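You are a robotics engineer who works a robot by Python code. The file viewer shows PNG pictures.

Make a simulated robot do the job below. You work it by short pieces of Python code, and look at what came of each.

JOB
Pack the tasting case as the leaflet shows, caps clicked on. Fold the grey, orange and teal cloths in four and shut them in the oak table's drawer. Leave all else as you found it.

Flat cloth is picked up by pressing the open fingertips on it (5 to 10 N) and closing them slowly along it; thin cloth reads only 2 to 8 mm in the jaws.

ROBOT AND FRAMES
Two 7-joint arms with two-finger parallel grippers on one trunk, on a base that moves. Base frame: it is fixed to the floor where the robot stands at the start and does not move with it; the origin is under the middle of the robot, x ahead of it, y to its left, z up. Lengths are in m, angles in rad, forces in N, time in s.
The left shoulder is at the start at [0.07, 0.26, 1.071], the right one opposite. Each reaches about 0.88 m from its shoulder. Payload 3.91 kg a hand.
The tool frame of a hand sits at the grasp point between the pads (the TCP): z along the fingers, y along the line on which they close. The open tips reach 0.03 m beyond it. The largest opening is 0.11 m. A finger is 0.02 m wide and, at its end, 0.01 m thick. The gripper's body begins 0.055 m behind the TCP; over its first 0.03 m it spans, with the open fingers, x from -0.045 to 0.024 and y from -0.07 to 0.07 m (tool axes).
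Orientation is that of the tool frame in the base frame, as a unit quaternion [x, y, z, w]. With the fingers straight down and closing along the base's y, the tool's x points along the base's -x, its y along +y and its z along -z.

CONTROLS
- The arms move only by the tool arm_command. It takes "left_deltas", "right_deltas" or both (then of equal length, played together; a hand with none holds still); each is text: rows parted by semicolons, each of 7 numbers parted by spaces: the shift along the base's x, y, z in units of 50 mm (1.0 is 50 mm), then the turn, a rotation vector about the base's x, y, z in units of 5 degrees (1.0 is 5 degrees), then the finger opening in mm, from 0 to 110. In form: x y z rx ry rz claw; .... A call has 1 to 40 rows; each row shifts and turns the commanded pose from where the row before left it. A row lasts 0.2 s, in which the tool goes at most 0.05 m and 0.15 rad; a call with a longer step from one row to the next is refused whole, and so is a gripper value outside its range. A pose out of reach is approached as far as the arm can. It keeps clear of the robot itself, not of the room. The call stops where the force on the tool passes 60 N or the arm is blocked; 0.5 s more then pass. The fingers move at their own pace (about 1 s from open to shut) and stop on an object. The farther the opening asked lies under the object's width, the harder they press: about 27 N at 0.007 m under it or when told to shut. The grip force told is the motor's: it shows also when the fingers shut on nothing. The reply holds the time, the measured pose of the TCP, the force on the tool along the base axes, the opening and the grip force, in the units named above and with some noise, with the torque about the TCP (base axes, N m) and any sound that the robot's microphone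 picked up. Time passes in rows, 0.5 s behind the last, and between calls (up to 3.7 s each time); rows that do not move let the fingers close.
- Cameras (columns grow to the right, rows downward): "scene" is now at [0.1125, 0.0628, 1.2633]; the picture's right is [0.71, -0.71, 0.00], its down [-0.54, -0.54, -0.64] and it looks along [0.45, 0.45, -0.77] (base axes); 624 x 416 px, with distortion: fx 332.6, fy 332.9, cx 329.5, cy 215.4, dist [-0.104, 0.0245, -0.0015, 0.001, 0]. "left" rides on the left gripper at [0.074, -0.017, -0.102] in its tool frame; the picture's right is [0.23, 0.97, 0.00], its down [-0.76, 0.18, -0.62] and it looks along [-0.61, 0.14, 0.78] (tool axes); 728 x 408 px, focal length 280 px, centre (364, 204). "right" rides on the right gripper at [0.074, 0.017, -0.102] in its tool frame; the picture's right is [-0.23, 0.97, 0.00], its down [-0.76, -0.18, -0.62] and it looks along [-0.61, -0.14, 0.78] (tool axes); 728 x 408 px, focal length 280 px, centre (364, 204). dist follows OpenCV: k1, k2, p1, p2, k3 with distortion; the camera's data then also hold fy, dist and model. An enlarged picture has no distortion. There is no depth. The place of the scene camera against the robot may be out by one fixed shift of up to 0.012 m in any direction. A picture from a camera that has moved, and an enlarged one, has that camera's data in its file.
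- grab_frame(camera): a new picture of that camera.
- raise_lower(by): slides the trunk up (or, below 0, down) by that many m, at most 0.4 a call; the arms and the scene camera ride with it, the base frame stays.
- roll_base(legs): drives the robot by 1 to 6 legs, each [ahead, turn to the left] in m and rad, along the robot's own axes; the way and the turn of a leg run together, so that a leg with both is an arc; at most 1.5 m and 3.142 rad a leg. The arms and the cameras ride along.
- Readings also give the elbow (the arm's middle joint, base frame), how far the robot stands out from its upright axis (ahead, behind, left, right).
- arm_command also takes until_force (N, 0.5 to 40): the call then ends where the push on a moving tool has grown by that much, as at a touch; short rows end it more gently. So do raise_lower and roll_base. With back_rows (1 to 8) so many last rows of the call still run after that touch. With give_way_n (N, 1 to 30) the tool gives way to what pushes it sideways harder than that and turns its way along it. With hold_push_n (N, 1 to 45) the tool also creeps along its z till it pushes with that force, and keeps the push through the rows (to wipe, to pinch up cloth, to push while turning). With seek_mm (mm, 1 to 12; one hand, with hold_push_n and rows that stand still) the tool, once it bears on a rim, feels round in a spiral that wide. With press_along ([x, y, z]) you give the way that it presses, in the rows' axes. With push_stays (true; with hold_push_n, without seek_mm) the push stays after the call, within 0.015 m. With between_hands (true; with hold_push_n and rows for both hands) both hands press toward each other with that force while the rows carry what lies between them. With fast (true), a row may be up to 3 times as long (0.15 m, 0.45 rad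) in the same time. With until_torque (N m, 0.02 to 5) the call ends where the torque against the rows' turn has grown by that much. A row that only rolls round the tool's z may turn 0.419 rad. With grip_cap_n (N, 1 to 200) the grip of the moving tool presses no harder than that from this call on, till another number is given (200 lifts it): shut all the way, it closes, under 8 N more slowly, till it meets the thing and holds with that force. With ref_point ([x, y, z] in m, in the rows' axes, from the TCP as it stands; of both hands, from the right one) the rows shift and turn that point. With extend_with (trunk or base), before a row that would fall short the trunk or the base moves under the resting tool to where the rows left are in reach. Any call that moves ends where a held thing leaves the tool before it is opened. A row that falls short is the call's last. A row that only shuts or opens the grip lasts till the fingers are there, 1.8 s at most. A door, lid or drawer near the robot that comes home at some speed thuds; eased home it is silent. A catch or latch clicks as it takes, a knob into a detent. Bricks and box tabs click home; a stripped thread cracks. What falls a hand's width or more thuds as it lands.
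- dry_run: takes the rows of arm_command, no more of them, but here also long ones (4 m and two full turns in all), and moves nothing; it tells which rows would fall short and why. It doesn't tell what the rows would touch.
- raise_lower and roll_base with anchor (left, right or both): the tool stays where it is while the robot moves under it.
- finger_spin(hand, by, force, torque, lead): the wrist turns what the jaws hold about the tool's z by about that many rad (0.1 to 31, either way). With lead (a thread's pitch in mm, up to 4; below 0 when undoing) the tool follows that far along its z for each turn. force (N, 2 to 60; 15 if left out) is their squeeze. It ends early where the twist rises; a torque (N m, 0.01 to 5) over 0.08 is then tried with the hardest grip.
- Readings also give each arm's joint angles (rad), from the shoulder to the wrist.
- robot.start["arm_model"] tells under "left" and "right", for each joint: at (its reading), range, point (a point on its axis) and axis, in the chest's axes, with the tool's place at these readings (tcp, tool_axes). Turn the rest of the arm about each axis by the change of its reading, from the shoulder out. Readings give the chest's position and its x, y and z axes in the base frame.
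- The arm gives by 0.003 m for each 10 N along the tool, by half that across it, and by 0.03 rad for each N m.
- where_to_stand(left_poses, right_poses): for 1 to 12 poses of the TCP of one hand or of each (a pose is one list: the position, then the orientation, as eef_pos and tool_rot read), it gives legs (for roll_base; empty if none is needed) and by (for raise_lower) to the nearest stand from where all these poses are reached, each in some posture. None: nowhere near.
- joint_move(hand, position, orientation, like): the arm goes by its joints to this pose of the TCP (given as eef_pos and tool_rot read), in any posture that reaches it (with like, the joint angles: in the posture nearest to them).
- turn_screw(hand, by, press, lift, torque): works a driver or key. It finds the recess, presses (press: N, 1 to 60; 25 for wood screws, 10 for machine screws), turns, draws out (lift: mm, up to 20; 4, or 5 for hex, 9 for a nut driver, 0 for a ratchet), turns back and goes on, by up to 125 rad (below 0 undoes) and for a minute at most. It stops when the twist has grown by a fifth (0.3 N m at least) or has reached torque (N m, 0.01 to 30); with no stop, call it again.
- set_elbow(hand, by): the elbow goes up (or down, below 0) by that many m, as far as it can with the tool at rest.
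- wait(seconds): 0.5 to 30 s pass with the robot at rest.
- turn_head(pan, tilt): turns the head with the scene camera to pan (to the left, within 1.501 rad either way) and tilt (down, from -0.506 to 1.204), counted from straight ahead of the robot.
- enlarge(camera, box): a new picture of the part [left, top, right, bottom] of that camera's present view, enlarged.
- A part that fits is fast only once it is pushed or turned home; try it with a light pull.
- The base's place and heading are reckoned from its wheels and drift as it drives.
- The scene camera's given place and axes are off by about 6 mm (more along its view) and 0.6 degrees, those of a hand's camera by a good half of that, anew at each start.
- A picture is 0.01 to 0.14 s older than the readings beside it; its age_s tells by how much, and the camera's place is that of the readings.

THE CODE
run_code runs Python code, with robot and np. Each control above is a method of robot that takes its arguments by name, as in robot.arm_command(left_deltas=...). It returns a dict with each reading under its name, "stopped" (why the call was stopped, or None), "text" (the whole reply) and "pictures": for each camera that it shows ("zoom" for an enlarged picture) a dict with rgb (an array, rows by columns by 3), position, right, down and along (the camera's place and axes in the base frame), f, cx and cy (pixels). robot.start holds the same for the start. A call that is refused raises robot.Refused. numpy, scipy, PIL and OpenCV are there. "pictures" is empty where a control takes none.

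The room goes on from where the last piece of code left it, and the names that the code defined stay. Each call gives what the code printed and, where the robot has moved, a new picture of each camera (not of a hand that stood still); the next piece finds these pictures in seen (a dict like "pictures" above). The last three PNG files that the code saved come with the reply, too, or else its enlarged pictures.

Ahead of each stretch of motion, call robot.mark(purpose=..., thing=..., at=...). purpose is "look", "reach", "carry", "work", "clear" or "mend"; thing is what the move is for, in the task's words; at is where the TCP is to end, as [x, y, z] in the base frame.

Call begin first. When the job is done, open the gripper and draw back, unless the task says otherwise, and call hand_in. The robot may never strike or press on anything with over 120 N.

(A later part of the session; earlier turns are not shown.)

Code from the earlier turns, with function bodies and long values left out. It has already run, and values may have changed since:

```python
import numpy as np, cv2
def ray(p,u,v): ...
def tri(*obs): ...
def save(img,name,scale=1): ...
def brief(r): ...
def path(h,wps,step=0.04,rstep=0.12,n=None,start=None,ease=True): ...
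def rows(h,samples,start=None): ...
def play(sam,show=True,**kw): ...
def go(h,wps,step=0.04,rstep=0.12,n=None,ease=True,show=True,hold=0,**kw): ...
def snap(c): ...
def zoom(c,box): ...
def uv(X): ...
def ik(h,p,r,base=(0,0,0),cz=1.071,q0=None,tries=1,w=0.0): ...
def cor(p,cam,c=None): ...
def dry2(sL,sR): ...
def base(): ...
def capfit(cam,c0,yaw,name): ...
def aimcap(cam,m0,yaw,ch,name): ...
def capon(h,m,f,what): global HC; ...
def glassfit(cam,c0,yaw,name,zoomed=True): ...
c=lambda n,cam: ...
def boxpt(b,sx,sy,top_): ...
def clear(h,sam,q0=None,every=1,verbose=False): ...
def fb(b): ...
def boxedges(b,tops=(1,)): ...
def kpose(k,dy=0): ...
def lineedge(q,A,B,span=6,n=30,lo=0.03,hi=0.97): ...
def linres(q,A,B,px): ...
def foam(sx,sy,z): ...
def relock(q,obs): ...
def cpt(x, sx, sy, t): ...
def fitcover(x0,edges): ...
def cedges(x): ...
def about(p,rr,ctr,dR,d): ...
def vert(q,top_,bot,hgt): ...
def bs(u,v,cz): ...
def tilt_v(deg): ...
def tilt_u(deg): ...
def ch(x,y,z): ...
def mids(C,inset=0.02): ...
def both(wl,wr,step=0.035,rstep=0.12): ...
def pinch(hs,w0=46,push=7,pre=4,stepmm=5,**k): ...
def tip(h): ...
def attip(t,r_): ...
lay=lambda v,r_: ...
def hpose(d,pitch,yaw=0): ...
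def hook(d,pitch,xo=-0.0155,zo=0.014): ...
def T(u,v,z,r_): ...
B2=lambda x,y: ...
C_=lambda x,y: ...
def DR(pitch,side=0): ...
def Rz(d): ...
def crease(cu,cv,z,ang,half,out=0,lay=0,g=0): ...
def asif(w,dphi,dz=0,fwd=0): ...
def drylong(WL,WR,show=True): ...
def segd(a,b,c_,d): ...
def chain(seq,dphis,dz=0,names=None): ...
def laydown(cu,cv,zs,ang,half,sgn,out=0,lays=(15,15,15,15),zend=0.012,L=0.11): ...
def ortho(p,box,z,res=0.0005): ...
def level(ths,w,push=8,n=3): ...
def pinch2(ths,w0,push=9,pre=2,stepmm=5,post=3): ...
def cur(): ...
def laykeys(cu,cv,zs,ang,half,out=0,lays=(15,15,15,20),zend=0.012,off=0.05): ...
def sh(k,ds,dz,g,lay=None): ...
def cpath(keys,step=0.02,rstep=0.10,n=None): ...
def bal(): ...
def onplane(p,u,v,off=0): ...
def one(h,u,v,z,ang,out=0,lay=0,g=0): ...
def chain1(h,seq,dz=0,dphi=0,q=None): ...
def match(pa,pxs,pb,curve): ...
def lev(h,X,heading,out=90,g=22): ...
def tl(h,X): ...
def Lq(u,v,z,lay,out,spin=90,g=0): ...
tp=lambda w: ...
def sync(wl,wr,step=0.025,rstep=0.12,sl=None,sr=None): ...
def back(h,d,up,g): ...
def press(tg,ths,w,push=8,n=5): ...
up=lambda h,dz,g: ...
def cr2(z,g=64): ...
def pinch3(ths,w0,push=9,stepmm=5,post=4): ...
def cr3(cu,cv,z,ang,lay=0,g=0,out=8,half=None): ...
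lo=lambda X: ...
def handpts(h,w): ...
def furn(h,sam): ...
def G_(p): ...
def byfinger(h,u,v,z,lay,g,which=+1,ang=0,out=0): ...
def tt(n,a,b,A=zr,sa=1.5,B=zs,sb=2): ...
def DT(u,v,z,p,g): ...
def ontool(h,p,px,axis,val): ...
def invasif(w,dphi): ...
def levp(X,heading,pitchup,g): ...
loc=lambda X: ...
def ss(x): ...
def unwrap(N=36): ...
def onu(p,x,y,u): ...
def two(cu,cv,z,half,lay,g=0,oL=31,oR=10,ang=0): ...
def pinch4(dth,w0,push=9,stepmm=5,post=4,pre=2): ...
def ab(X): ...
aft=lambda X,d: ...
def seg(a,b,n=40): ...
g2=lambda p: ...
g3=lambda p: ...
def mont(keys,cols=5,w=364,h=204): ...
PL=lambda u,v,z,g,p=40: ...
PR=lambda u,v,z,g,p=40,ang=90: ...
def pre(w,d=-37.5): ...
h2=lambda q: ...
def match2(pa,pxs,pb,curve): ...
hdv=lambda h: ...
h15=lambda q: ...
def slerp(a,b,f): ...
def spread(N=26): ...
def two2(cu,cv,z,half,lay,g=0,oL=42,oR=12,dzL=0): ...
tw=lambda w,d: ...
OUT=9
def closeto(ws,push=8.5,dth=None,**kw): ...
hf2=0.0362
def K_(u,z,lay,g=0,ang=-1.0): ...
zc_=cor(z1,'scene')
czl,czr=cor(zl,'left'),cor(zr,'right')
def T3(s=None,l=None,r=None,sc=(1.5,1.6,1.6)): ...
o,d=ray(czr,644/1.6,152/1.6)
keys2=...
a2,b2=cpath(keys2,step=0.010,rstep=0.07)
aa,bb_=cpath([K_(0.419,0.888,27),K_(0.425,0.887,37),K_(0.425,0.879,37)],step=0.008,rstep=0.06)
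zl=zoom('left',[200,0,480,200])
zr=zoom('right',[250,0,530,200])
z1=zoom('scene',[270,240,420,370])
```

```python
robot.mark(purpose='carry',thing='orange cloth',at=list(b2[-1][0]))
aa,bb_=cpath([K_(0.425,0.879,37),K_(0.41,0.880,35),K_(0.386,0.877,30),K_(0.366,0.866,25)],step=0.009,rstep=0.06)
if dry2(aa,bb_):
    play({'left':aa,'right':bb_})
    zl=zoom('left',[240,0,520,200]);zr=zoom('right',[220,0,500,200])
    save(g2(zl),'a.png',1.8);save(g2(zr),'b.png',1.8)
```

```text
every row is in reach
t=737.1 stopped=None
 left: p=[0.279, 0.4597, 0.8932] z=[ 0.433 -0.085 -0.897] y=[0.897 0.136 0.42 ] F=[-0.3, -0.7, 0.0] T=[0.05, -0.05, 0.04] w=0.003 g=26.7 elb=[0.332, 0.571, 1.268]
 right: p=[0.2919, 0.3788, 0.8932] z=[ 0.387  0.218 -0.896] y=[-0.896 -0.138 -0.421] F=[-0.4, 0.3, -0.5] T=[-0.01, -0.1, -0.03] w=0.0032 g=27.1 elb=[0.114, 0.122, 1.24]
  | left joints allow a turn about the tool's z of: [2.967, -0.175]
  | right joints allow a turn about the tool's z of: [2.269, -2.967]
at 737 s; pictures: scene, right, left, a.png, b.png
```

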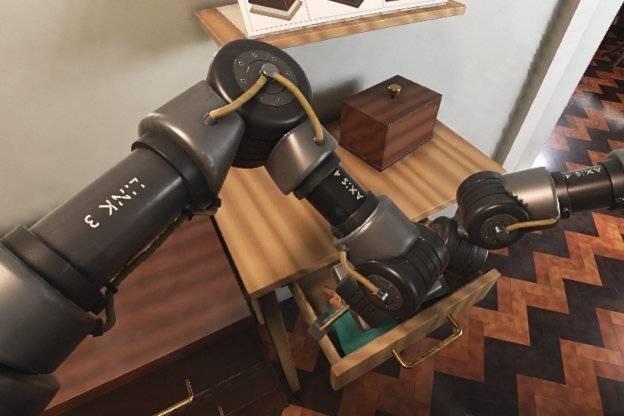

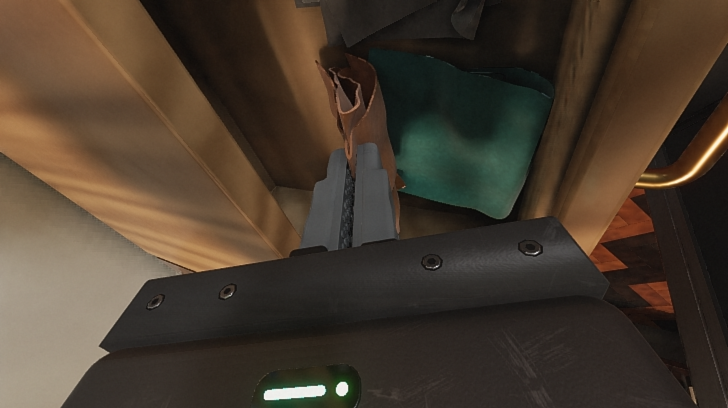

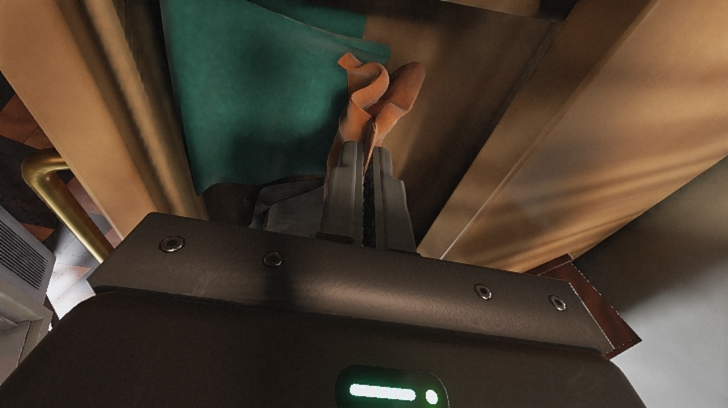

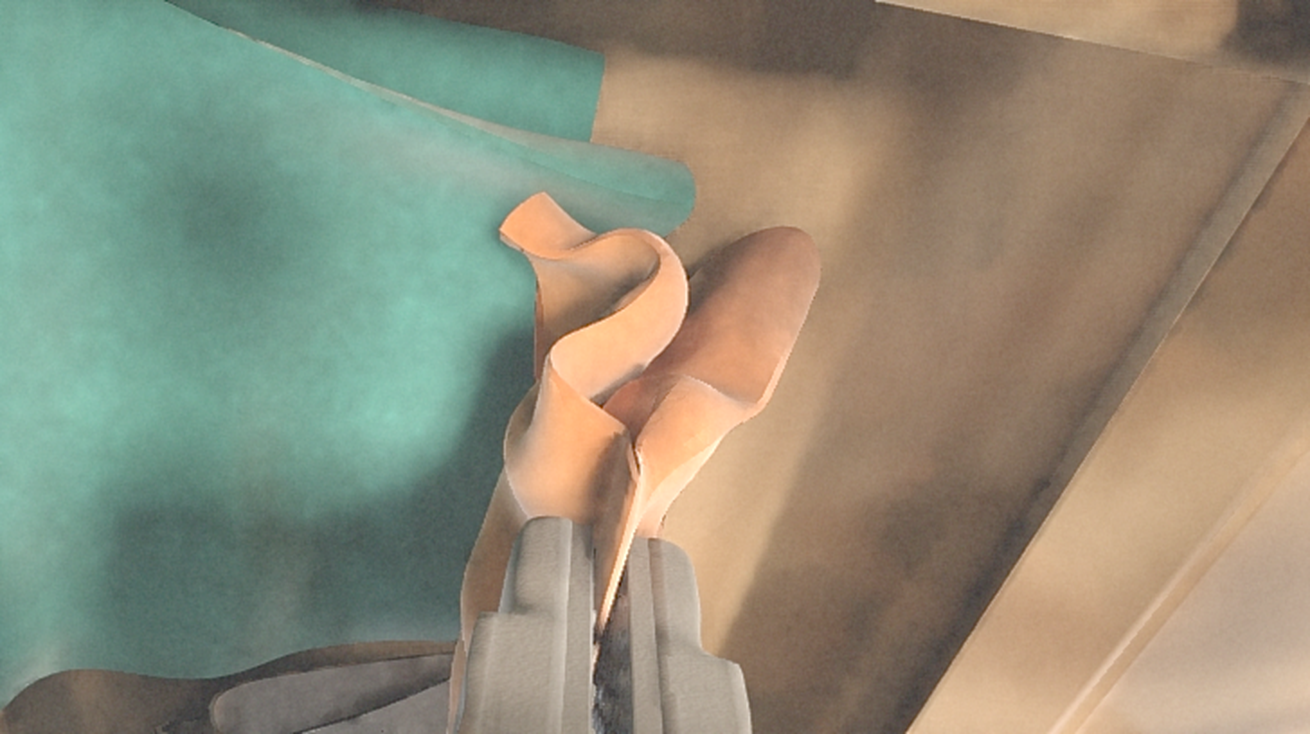

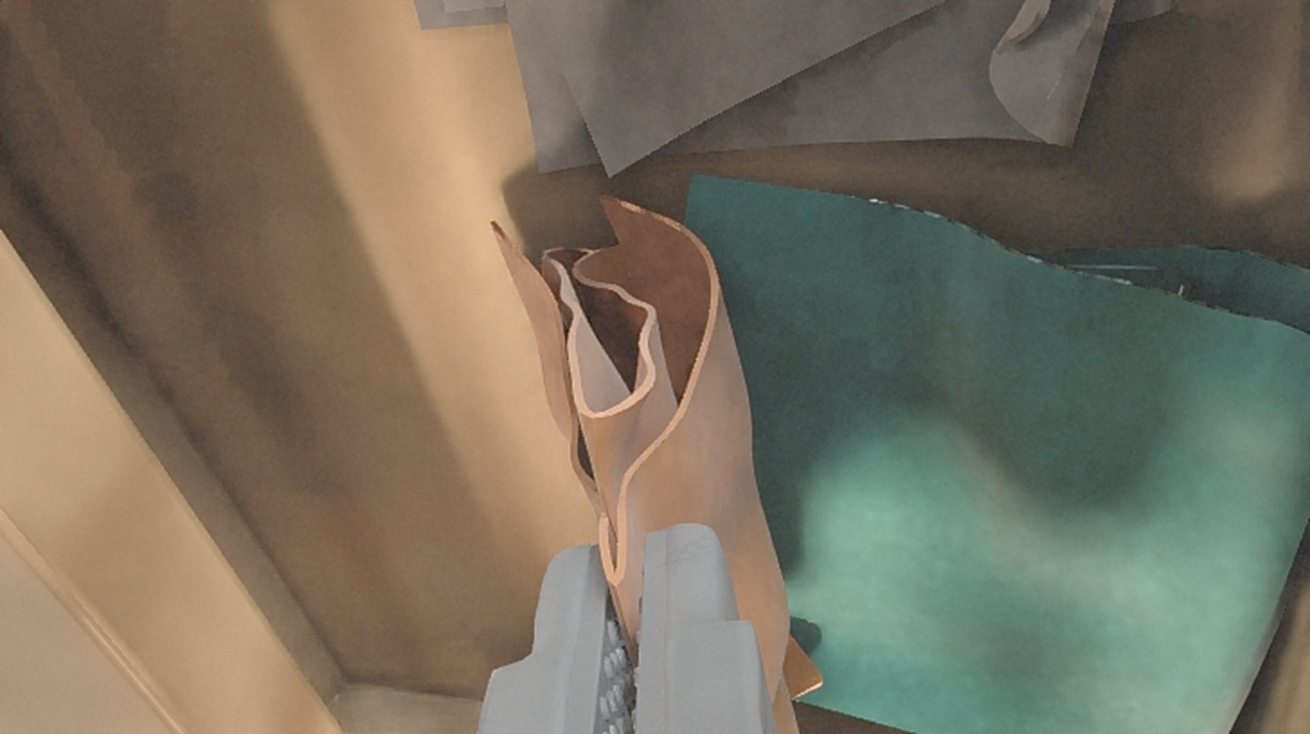

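```python
def KS(u,v,z,ang,lay,g=0,tb=0):
    """two-hand pose; tb leans both wrists to the right hand's side"""
    return crease(u,v,z,ang,hf2,OUT-tb,lay,g)[0],crease(u,v,z,ang,hf2,OUT+tb,lay,g)[1]
uc=0.362
seq=[KS(0.36,0.364,0.91,-1,18),KS(0.355,0.35,0.96,-12,8),KS(0.355,0.30,0.975,-50,5,0,3),KS(uc,0.25,0.94,-85,12,0,7),KS(uc,0.235,0.895,-90,20,0,8),KS(uc,0.29,0.89,-90,20,0,8),KS(uc,0.34,0.872,-90,20,0,8),KS(uc,0.38,0.83,-90,20,0,8),KS(uc,0.40,0.80,-90,18,0,8)]
chain(seq,[0]*20)
a,b=sync([k[0] for k in seq],[k[1] for k in seq],step=0.02,rstep=0.12);print(len(a));furn('left',a);furn('right',b)
print(min(np.linalg.norm(handpts('left',x)[:,None]-handpts('right',y)[None],axis=2).min() for x,y in zip(a,b)))
ok=dry2(a[:40],b[:40])
```

```text
0 L err 0.00 m 0.19 [ 1.77 -0.2  -2.02  1.97 -1.28 -0.27  2.75] | R err 0.00 m 0.49 [ 1.71  0.35 -2.02  2.02 -0.84 -0.23  0.94] | arms 0.124
1 L err 0.00 m 0.32 [ 1.84 -0.02 -1.91  1.96 -1.14 -0.09  2.38] | R err 0.00 m 0.48 [ 1.84  0.33 -1.97  1.99 -0.99  0.03  1.21] | arms 0.124
2 L err 0.01 m 0.32 [ 1.9  -0.08 -2.    1.62 -0.98  0.23  1.49] | R err 0.00 m 0.42 [ 1.86  0.44 -1.95  2.08 -1.04 -0.03  1.85] | arms 0.124
3 L err 0.00 m 0.17 [ 1.85 -0.23 -2.18  1.34 -0.78  0.29  0.82] | R err 0.01 m 0.31 [ 1.81  0.35 -2.04  2.14 -1.15 -0.35  2.56] | arms 0.124
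4 L err 0.00 m 0.21 [ 1.74 -0.2  -2.2   1.35 -0.66  0.09  0.71] | R err 0.00 m 0.23 [ 1.73  0.21 -2.15  2.09 -1.23 -0.53  2.75] | arms 0.124
5 L err 0.00 m 0.33 [ 1.75 -0.07 -2.18  1.59 -0.67 -0.06  0.74] | R err 0.00 m 0.03 [ 1.72  0.04 -2.16  2.12 -1.29 -0.51  2.97] | arms 0.124
6 L err 0.00 m 0.37 [ 1.72  0.03 -2.19  1.76 -0.67 -0.19  0.74] | R err 1.36 m 0.00 [ 1.57 -0.02 -2.01  2.05 -1.47 -0.53  3.  ] | arms 0.116
7 L err 0.00 m 0.34 [ 1.63  0.1  -2.23  1.84 -0.65 -0.32  0.68] | R err 1.95 m 0.00 [ 1.45 -0.12 -2.04  1.93 -1.47 -0.59  3.  ] | arms 0.112
8 L err 0.00 m 0.33 [ 1.56  0.12 -2.24  1.82 -0.66 -0.35  0.64] | R err 1.27 m 0.00 [ 1.36 -0.14 -2.05  1.87 -1.47 -0.66  3.  ] | arms 0.116
31
left {'table': (0.003, 30), 'panel': (0.055, 0), 'fwall': (0.072, 0), 'lwall': (0.012, 30), 'rwall': (0.113, 18), 'cab': (0.081, 30)}
right {'table': (0.068, 0), 'panel': (0.01, 28), 'fwall': (0.003, 30), 'lwall': (0.003, 30), 'rwall': (0.11, 18), 'cab': (0.106, 30)}
0.006078498012208817
right hand would fall short: row 24, 25, 26, 28 (row 24: joint 5, 7 at its end (1 is at the shoulder); short by 0.01 m and 0.0 rad; the last pose is in reach with the trunk moved by 0.15 m; with extend_with the robot looks for a place from which the rows are in reach)
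at 737 s; pictures: scene
```

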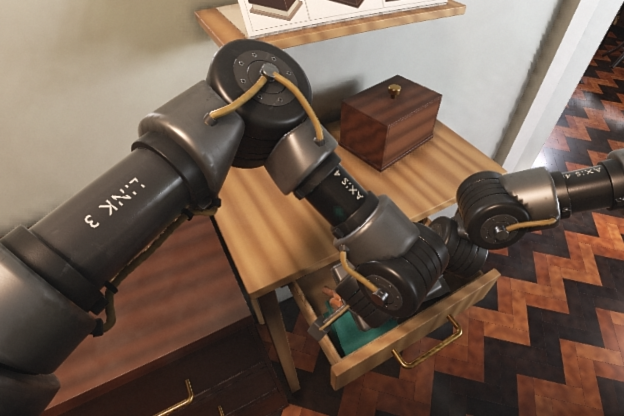

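```python
qL0=np.array([1.75,-0.07,-2.18,1.59,-0.67,-0.06,0.74]);qR0=np.array([1.73,0.21,-2.15,2.09,-1.23,-0.53,2.6])
def marg(w2):
    o=[]
    for h,w,q in(('left',w2[0],qL0),('right',w2[1],qR0)):
        _,m,e,q,_p=ik(h,w[0],w[1],q0=q,w=0.1,**base());o.append(-m if e<0.1 else -e/10)
    return o
for ang in(-75,-90):
    for lay in(-20,-10,0,10):
        print(ang,lay,[tuple(np.round(marg(KS(0.362,v,z,ang,lay,0,7)),2).tolist()) for v,z in((0.19,0.81),(0.24,0.89),(0.27,0.81),(0.33,0.88),(0.40,0.81))])
```

```text
-75 -20 [(-1.2, 0.57), (-0.74, 0.59), (-0.62, 0.62), (-0.1, 0.6), (0.15, 0.65)]
-75 -10 [(-0.84, 0.57), (-0.37, 0.56), (-0.25, 0.6), (0.13, 0.52), (0.29, 0.58)]
-75 0 [(-0.48, 0.55), (0.0, 0.51), (0.06, 0.57), (0.26, 0.44), (0.39, 0.47)]
-75 10 [(-0.03, 0.52), (0.15, 0.44), (0.21, 0.51), (0.36, 0.37), (0.44, 0.32)]
-90 -20 [(-1.33, 0.64), (-0.87, 0.61), (-0.74, 0.66), (-0.22, 0.5), (0.07, 0.56)]
-90 -10 [(-0.95, 0.61), (-0.48, 0.54), (-0.36, 0.63), (0.07, 0.45), (0.23, 0.46)]
-90 0 [(-0.57, 0.57), (-0.1, 0.45), (0.0, 0.52), (0.23, 0.32), (0.36, 0.24)]
-90 10 [(-0.2, 0.5), (0.13, 0.36), (0.19, 0.39), (0.36, 0.1), (0.43, 0.0)]
at 737 s; pictures: none, as the robot has not moved
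```

```python
seq=[KS(0.35,0.364,0.89,-1,20),KS(0.35,0.36,0.935,-6,12),KS(0.355,0.335,0.972,-35,7,0,2),KS(0.362,0.29,0.965,-68,8,0,5),KS(0.37,0.255,0.925,-86,11,0,7)]
a,b=sync([k[0] for k in seq],[k[1] for k in seq],step=0.014,rstep=0.09);print(len(a));furn('left',a);furn('right',b)
print(np.round([np.linalg.norm(tp(x)-tp(y)) for x,y in zip(a,b)],4))
chain(list(zip(a,b))[::4]+[(a[-1],b[-1])],[0]*30)
ok=dry2(a,b)
```

```text
24
left {'table': (0.035, 23), 'panel': (0.051, 0), 'fwall': (0.068, 0), 'lwall': (0.067, 0), 'rwall': (0.14, 23), 'cab': (0.126, 0)}
right {'table': (0.071, 0), 'panel': (0.051, 0), 'fwall': (0.068, 0), 'lwall': (0.139, 0), 'rwall': (0.13, 0), 'cab': (0.24, 0)}
[0.0727 0.0725 0.0724 0.0723 0.0723 0.0724 0.071  0.0701 0.0698 0.0701 0.071  0.0723 0.0706 0.0695 0.0691 0.0692 0.07   0.0714 0.072  0.0715 0.0714 0.0717
 0.0721 0.0724]
0 L err 0.00 m 0.10 [ 1.69 -0.3  -2.12  1.9  -1.32 -0.36  2.81] | R err 0.00 m 0.49 [ 1.59  0.39 -2.05  2.02 -0.74 -0.41  0.82] | arms 0.123
1 L err 0.00 m 0.24 [ 1.79 -0.15 -1.99  1.99 -1.23 -0.23  2.66] | R err 0.00 m 0.47 [ 1.74  0.35 -2.01  2.04 -0.9  -0.17  1.05] | arms 0.124
2 L err 0.00 m 0.35 [ 1.84 -0.04 -1.94  1.94 -1.12 -0.09  2.22] | R err 0.00 m 0.46 [ 1.81  0.36 -1.97  2.06 -0.99 -0.07  1.38] | arms 0.121
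3 L err 0.00 m 0.39 [ 1.88 -0.01 -1.95  1.8  -1.04  0.07  1.74] | R err 0.00 m 0.42 [ 1.85  0.38 -1.95  2.09 -1.04 -0.07  1.74] | arms 0.122
4 L err 0.00 m 0.32 [ 1.88 -0.08 -2.02  1.61 -0.96  0.18  1.3 ] | R err 0.00 m 0.38 [ 1.85  0.39 -1.96  2.13 -1.07 -0.17  2.1 ] | arms 0.121
5 L err 0.00 m 0.24 [ 1.84 -0.17 -2.11  1.41 -0.88  0.25  0.92] | R err 0.00 m 0.35 [ 1.81  0.36 -2.01  2.12 -1.11 -0.3   2.41] | arms 0.123
6 L err 0.00 m 0.19 [ 1.8  -0.21 -2.15  1.3  -0.83  0.27  0.74] | R err 0.00 m 0.33 [ 1.77  0.33 -2.04  2.09 -1.14 -0.37  2.56] | arms 0.124
every row is in reach
at 737 s; pictures: scene
```

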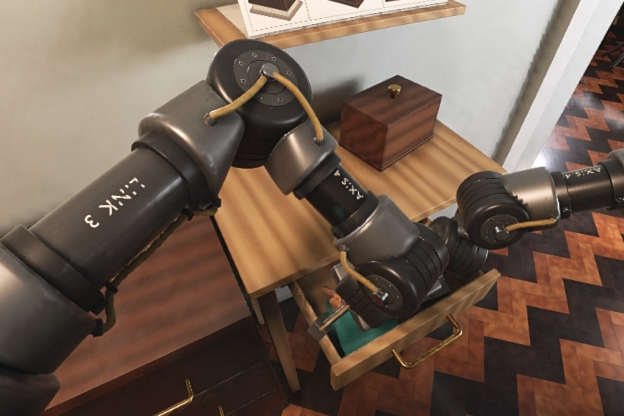

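```python
def kpath(keys,step=0.014,rstep=0.09):
    Kk=np.array(keys,float);Ps=[KS(*k) for k in Kk]
    L=[max(max(np.linalg.norm(A[0]-B_[0])/step,(A[1]*B_[1].inv()).magnitude()/rstep) for A,B_ in zip(p,q)) for p,q in zip(Ps,Ps[1:])]
    C=np.r_[0,np.cumsum(np.maximum(L,1e-3))];n=int(np.ceil(C[-1]))+2
    w=np.ones(n);w[0]=0.5;w[-1]=0.35;w[-2]=0.75;s=np.cumsum(w)/w.sum()*C[-1]
    o=[KS(*[np.interp(x,C,Kk[:,j]) for j in range(Kk.shape[1])]) for x in s]
    return [p[0] for p in o],[p[1] for p in o]
keys=[(0.366,0.364,0.866,-1,25,0,0),(0.35,0.364,0.89,-1,20,0,0),(0.35,0.36,0.935,-6,12,0,0),(0.355,0.335,0.972,-35,7,0,2),(0.362,0.29,0.965,-68,8,0,5),(0.37,0.255,0.925,-86,11,0,7)]
a,b=kpath(keys);print(len(a))
if dry2(a,b):
    robot.mark(purpose='mend',thing='orange cloth',at=list(b[-1][0]))
    play({'left':a,'right':b})
    zl=zoom('left',[230,0,510,200]);zr=zoom('right',[220,0,500,200])
    save(g2(zl),'a.png',1.6);save(g2(zr),'b.png',1.6)
    z1=zoom('scene',[330,210,480,340]);save(G_(z1),'z1.png',1.5)
```

```text
24
every row is in reach
t=742.4 stopped=None
 left: p=[0.3553, 0.3298, 0.9542] z=[ 0.008 -0.196 -0.981] y=[ 0.237 -0.952  0.192] F=[-0.7, -0.7, 0.0] T=[0.09, -0.03, 0.04] w=0.003 g=26.8 elb=[0.357, 0.603, 1.31]
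 right: p=[0.2768, 0.3097, 0.9529] z=[ 0.309 -0.11  -0.945] y=[-0.232  0.955 -0.187] F=[0.1, 0.3, -0.6] T=[-0.08, -0.05, 0.02] w=0.0032 g=27.2 elb=[0.126, 0.142, 1.311]
  | left joints allow a turn about the tool's z of: [4.014, -2.618]
  | right joints allow a turn about the tool's z of: [0.349, -2.967]
at 743 s; pictures: scene, right, left, a.png, b.png, z1.png
```

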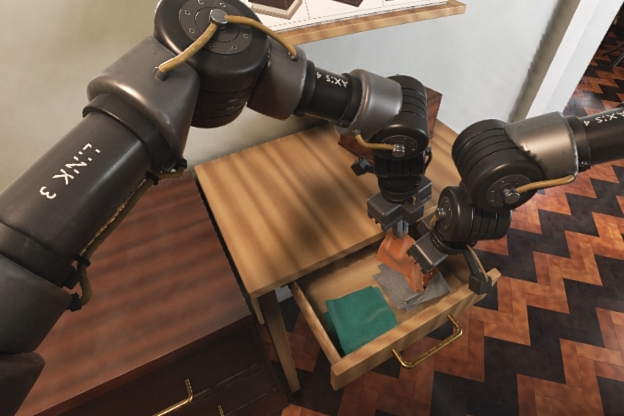

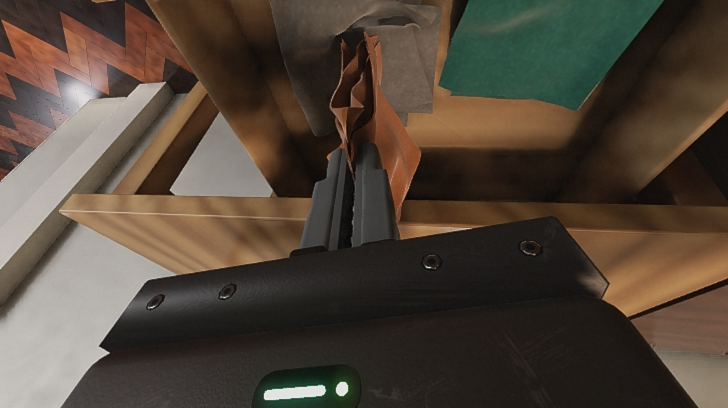

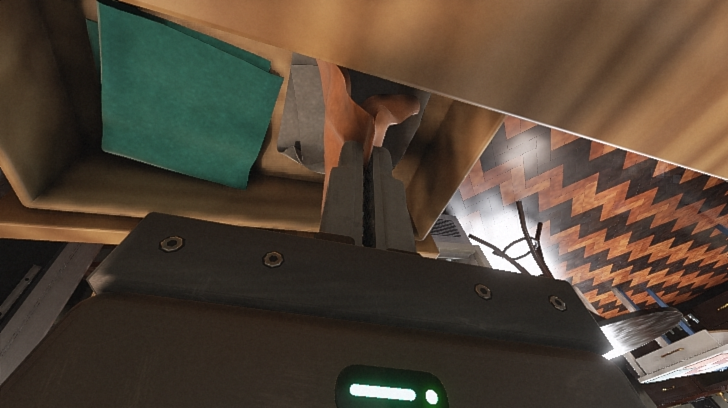

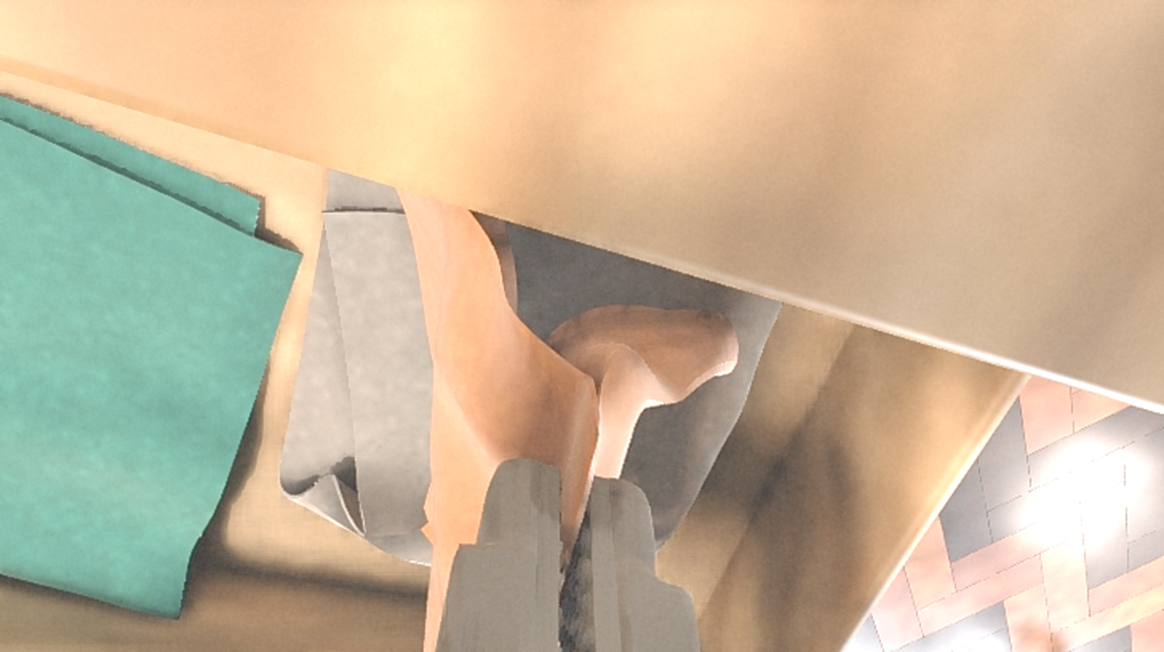

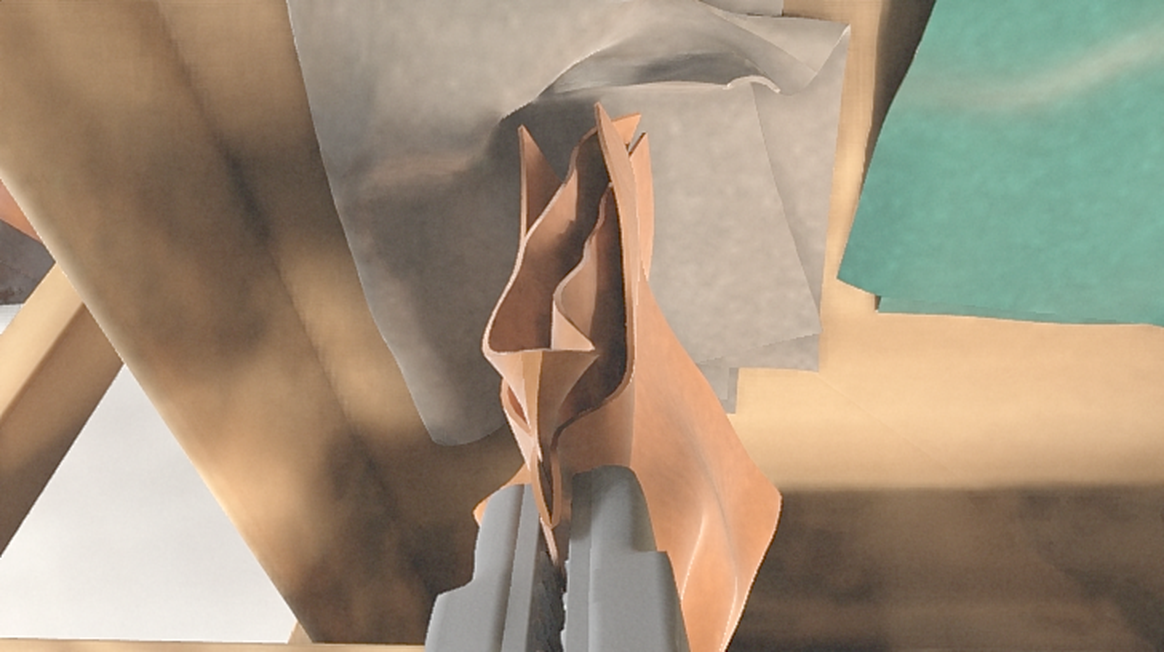

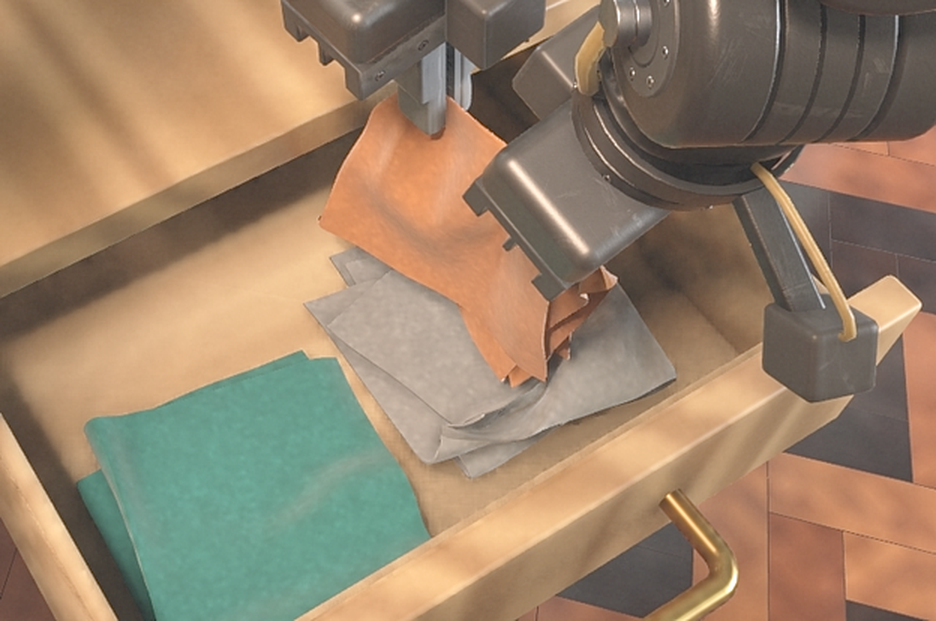

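```python
zc_=cor(z1,'scene');czl,czr=cor(zl,'left'),cor(zr,'right')
S6=(1.5,1.6,1.6)
print('near tube',T3((320,222),None,(780,495)))
print('near outer',T3((545,381),None,(598,103)))
print('far inner',T3((512,387),None,(640,115)))
print('near inner',T3((502,380),None,(648,132)))
print('far outer',T3((570,359),None,(521,126)))
print('far tube',T3(None,(735,350),(476,512)))
print('grey pleat',T3((447,426),(330,475),(778,90)))
print('teal r far',T3((337,358),(301,254),(838,279)))
print(uv(tip('left')),uv(tip('right')))
```

```text
near tube (array([0.4378, 0.2861, 0.8149]), [0.0007, 0.0007])
near outer (array([0.3171, 0.247 , 0.8137]), [0.0001, 0.0001])
far inner (array([0.3275, 0.2534, 0.7978]), [0.0003, 0.0003])
near inner (array([0.3328, 0.2545, 0.7961]), [0.0001, 0.0001])
far outer (array([0.3207, 0.2284, 0.8118]), [0.0003, 0.0003])
far tube (array([0.4131, 0.1992, 0.8424]), [0.0009, 0.0009])
grey pleat (array([0.3291, 0.2865, 0.7896]), [0.0017, 0.0009, 0.0013])
teal r far (array([0.3888, 0.3032, 0.7753]), [0.002, 0.0014, 0.0009])
[0.4059 0.258  0.9248] [0.3345 0.2526 0.9246]
at 743 s; pictures: none, as the robot has not moved
```

```python
keysA=[(0.37,0.255,0.925,-86,11,0,7),(0.371,0.229,0.910,-85,12,0,7),(0.371,0.244,0.893,-85,12,0,7),(0.370,0.261,0.878,-86,12,0,7),(0.369,0.291,0.878,-86,11,0,7),(0.368,0.327,0.871,-86,10,0,7)]
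keysB=[keysA[-1],(0.367,0.354,0.848,-86,10,0,7),(0.366,0.376,0.82,-86,9,0,7),(0.365,0.391,0.798,-86,9,0,7)]
a,b=kpath(keysA,step=0.009);a2,b2=kpath(keysB,step=0.009);print(len(a),len(a2))
furn('left',a+a2);furn('right',b+b2)
chain(list(zip(a+a2,b+b2))[::4]+[(a2[-1],b2[-1])],[0]*30)
if dry2(a+a2,b+b2):
    robot.mark(purpose='carry',thing='orange cloth',at=list(b2[-1][0]))
    play({'left':a,'right':b})
    zl=zoom('left',[270,20,550,220]);zr=zoom('right',[200,0,480,200])
    save(g2(zl),'a.png',1.6);save(g2(zr),'b.png',1.6)
    z1=zoom('scene',[320,220,470,350]);save(G_(z1),'z1.png',1.5)
```

```text
18 13
left {'table': (0.01, 30), 'panel': (0.086, 30), 'fwall': (0.079, 30), 'lwall': (0.021, 30), 'rwall': (0.111, 3), 'cab': (0.101, 30)}
right {'table': (0.09, 30), 'panel': (0.009, 29), 'fwall': (0.012, 30), 'lwall': (0.015, 30), 'rwall': (0.104, 3), 'cab': (0.127, 30)}
0 L err 0.00 m 0.20 [ 1.77 -0.21 -2.1   1.27 -0.89  0.25  0.7 ] | R err 0.00 m 0.34 [ 1.78  0.33 -2.05  2.09 -1.13 -0.37  2.54] | arms 0.124
1 L err 0.00 m 0.16 [ 1.71 -0.24 -2.11  1.17 -0.88  0.24  0.67] | R err 0.00 m 0.37 [ 1.74  0.36 -2.07  2.04 -1.09 -0.4   2.44] | arms 0.124
2 L err 0.00 m 0.22 [ 1.67 -0.18 -2.11  1.27 -0.87  0.15  0.67] | R err 0.00 m 0.36 [ 1.68  0.29 -2.08  2.04 -1.11 -0.46  2.53] | arms 0.124
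3 L err 0.00 m 0.29 [ 1.68 -0.11 -2.08  1.42 -0.9   0.08  0.7 ] | R err 0.00 m 0.33 [ 1.67  0.22 -2.07  2.07 -1.14 -0.47  2.65] | arms 0.124
4 L err 0.00 m 0.35 [ 1.67 -0.05 -2.07  1.54 -0.91  0.02  0.73] | R err 0.00 m 0.26 [ 1.65  0.14 -2.07  2.08 -1.16 -0.48  2.74] | arms 0.124
5 L err 0.00 m 0.39 [ 1.64 -0.01 -2.07  1.6  -0.91 -0.04  0.74] | R err 0.00 m 0.21 [ 1.62  0.09 -2.08  2.07 -1.17 -0.51  2.79] | arms 0.124
6 L err 0.00 m 0.43 [ 1.59  0.03 -2.09  1.65 -0.91 -0.1   0.73] | R err 0.00 m 0.19 [ 1.56  0.03 -2.1   2.03 -1.16 -0.56  2.82] | arms 0.124
7 L err 0.00 m 0.46 [ 1.54  0.06 -2.11  1.67 -0.89 -0.16  0.71] | R err 0.00 m 0.19 [ 1.48 -0.02 -2.12  1.97 -1.16 -0.6   2.81] | arms 0.124
8 L err 0.00 m 0.46 [ 1.51  0.07 -2.1   1.67 -0.9  -0.18  0.7 ] | R err 0.00 m 0.19 [ 1.46 -0.03 -2.12  1.95 -1.16 -0.61  2.81] | arms 0.124
every row is in reach
t=747.1 stopped=None
 left: p=[0.3413, 0.3994, 0.9006] z=[ 0.007 -0.176 -0.984] y=[ 0.231 -0.958  0.173] F=[-2.2, -1.2, 0.1] T=[0.09, 0.02, 0.02] w=0.003 g=27.1 elb=[0.394, 0.644, 1.278]
 right: p=[0.2617, 0.3799, 0.8994] z=[ 0.311 -0.103 -0.945] y=[-0.236  0.954 -0.182] F=[1.9, 0.4, -0.7] T=[-0.03, -0.06, 0.03] w=0.0032 g=26.9 elb=[0.174, 0.2, 1.264]
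  | left joints allow a turn about the tool's z of: [4.014, -2.443]
  | right joints allow a turn about the tool's z of: [0.175, -2.967]
at 747 s; pictures: scene, right, left, a.png, b.png, z1.png
```

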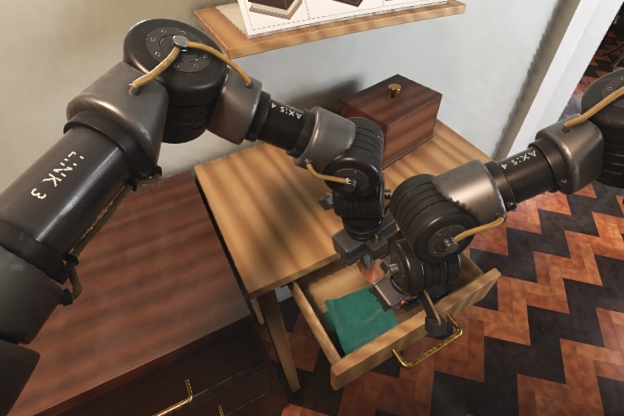

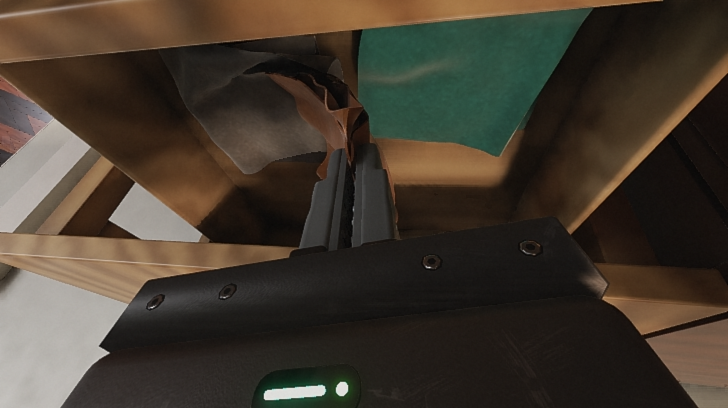

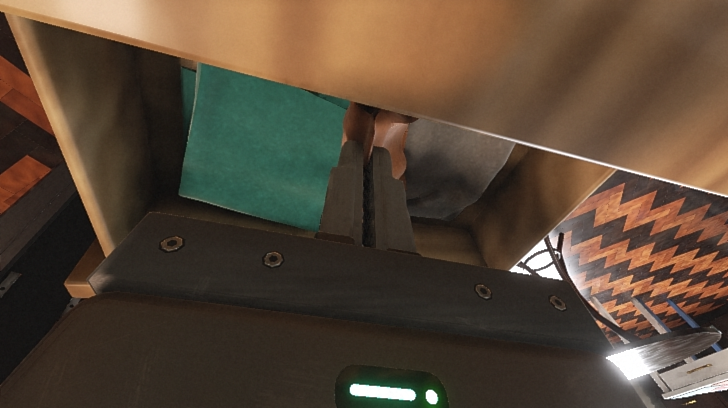

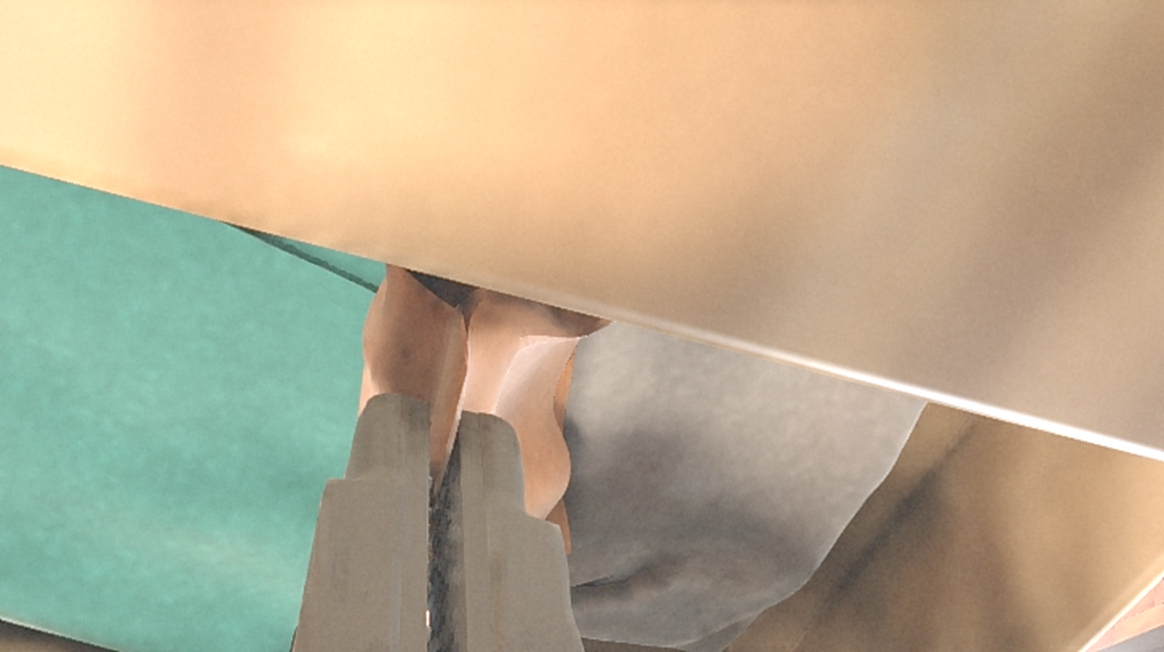

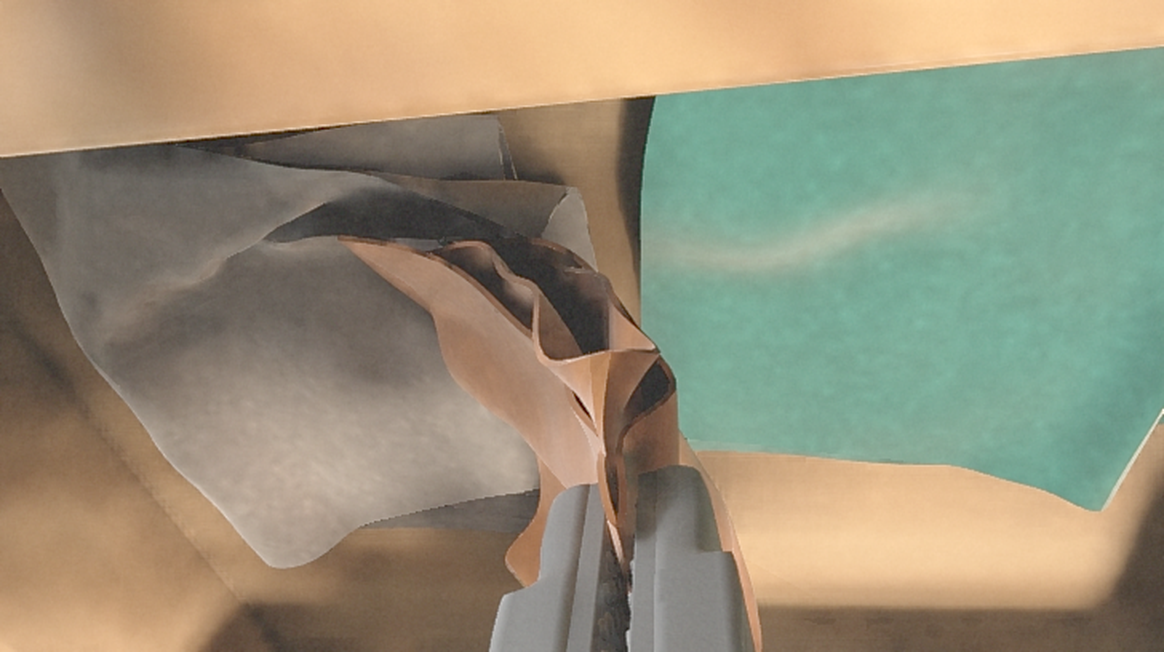

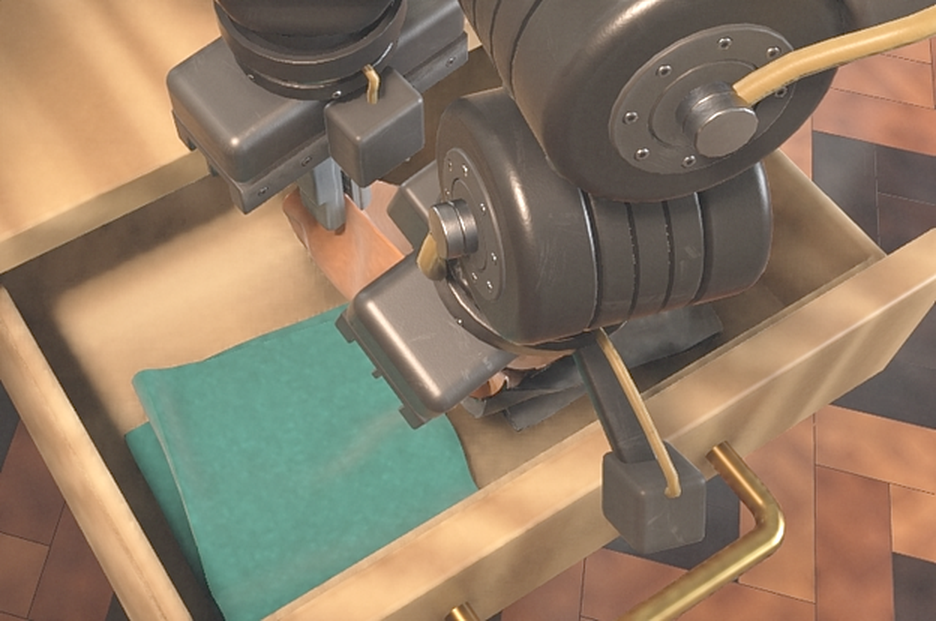

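```python
import inspect,time
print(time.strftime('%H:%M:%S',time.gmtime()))
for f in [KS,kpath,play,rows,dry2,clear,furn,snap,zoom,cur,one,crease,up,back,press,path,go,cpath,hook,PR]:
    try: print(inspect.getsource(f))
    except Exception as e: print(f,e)
print(keysA,keysB,hf2)
brief()
```

```text
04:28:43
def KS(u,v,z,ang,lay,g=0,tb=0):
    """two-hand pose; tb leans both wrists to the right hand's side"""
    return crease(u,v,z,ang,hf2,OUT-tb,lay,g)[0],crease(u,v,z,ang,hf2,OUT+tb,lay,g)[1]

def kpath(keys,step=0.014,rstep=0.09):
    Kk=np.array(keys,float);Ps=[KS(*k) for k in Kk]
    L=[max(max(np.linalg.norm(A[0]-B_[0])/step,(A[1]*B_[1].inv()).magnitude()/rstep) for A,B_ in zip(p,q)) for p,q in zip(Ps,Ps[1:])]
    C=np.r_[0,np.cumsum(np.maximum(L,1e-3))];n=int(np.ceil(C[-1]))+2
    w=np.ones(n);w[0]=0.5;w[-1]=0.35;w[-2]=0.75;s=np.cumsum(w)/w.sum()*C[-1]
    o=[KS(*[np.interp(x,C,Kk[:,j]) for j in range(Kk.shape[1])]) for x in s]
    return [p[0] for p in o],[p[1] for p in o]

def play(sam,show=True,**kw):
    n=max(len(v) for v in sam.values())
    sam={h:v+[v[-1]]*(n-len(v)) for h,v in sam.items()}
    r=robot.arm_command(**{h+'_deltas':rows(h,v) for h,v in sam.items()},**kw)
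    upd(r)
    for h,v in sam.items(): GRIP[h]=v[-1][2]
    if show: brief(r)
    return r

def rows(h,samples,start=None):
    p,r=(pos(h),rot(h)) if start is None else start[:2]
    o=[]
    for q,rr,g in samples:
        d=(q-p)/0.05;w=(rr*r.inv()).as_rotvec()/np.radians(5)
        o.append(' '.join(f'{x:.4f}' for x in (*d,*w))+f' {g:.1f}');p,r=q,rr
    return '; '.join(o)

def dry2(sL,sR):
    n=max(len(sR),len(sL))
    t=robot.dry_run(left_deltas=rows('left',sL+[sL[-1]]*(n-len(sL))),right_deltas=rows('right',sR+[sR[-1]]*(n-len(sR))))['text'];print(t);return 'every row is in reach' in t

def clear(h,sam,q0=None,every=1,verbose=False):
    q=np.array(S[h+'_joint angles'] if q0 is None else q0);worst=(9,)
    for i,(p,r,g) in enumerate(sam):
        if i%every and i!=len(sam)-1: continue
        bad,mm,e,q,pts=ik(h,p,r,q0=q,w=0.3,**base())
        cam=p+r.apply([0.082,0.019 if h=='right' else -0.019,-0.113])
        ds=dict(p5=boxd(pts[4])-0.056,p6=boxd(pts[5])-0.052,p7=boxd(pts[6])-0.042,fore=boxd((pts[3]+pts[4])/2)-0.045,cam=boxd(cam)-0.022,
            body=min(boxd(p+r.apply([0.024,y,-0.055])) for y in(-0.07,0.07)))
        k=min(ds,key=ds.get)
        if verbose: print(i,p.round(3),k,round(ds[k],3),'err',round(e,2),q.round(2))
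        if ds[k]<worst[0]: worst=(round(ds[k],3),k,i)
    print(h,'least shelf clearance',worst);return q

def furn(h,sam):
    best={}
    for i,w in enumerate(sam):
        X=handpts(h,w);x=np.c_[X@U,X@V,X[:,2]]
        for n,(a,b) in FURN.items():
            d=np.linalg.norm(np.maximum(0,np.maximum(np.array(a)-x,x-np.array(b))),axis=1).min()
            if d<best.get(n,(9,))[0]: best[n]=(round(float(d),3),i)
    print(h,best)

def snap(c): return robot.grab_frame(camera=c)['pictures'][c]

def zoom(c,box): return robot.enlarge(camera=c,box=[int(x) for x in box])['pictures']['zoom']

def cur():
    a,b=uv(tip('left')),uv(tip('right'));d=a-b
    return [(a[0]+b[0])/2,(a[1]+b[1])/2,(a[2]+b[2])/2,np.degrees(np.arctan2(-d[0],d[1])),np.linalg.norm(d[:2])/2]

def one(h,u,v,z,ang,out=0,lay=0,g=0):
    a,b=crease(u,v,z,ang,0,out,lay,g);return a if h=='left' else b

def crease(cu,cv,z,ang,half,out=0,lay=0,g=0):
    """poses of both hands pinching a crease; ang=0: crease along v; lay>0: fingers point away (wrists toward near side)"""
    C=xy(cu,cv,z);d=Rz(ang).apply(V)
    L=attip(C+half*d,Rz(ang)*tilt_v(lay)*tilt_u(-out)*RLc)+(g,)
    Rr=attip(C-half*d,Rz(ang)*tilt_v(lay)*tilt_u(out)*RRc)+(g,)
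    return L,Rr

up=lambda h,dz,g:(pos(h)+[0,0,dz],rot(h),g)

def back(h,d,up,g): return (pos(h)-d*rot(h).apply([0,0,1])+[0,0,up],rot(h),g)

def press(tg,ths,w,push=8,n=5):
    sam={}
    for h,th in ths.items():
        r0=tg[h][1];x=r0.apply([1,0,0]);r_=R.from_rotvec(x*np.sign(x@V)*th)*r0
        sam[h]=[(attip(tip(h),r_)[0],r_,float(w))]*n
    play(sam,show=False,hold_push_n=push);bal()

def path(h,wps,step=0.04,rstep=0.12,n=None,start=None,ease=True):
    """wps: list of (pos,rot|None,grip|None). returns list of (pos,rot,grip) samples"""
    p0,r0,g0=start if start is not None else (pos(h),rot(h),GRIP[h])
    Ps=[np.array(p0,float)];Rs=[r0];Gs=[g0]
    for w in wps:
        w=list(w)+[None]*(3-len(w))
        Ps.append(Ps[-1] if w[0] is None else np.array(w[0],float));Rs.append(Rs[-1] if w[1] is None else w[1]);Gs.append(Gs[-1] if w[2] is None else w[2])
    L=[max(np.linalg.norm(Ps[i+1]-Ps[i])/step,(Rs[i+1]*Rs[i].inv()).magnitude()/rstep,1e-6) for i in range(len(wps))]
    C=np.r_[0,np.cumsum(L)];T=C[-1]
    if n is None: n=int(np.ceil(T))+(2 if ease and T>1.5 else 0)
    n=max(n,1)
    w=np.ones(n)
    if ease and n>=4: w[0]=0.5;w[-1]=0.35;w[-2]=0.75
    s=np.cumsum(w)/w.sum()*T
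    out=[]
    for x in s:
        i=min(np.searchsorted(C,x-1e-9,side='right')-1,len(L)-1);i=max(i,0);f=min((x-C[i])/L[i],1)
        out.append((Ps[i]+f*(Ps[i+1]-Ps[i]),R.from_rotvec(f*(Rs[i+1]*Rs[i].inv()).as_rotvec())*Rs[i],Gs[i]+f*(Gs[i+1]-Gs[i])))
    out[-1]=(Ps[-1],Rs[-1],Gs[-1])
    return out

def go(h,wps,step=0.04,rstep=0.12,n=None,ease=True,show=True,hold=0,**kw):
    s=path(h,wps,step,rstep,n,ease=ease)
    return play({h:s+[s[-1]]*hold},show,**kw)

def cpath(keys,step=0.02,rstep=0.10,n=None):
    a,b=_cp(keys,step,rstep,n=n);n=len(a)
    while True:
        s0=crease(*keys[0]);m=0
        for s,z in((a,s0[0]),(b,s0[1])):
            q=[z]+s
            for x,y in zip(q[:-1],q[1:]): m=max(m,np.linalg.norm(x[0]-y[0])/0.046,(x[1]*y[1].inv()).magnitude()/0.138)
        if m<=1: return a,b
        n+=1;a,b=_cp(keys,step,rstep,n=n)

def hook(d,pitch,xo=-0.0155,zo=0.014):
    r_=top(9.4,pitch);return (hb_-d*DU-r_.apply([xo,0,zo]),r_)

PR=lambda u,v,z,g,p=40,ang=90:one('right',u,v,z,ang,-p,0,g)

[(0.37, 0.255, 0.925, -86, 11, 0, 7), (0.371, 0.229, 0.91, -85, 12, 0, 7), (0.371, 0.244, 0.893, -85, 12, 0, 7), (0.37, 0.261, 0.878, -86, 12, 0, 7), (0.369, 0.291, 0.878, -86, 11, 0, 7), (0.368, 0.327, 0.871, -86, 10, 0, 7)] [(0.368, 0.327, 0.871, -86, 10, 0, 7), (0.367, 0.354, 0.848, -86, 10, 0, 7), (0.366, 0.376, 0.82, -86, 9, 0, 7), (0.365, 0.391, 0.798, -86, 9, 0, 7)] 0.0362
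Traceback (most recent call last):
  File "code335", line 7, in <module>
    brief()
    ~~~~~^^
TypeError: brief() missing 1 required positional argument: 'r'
at 747 s; pictures: none, as the robot has not moved
```

```python
ps=snap('scene');pl=snap('left');pr=snap('right')
from PIL import Image
Image.fromarray(ps['rgb']).resize((1248,832)).save('a.png')
Image.fromarray(pl['rgb']).resize((1456,816)).save('b.png')
Image.fromarray(pr['rgb']).resize((1456,816)).save('c.png')
print(cur())
```

```text
[np.float64(0.3679691559115908), np.float64(0.32706828845134117), np.float64(0.8710602645917179), np.float64(-86.08826670458211), np.float64(0.03628922149314282)]
at 747 s; pictures: a.png, b.png, c.png
```

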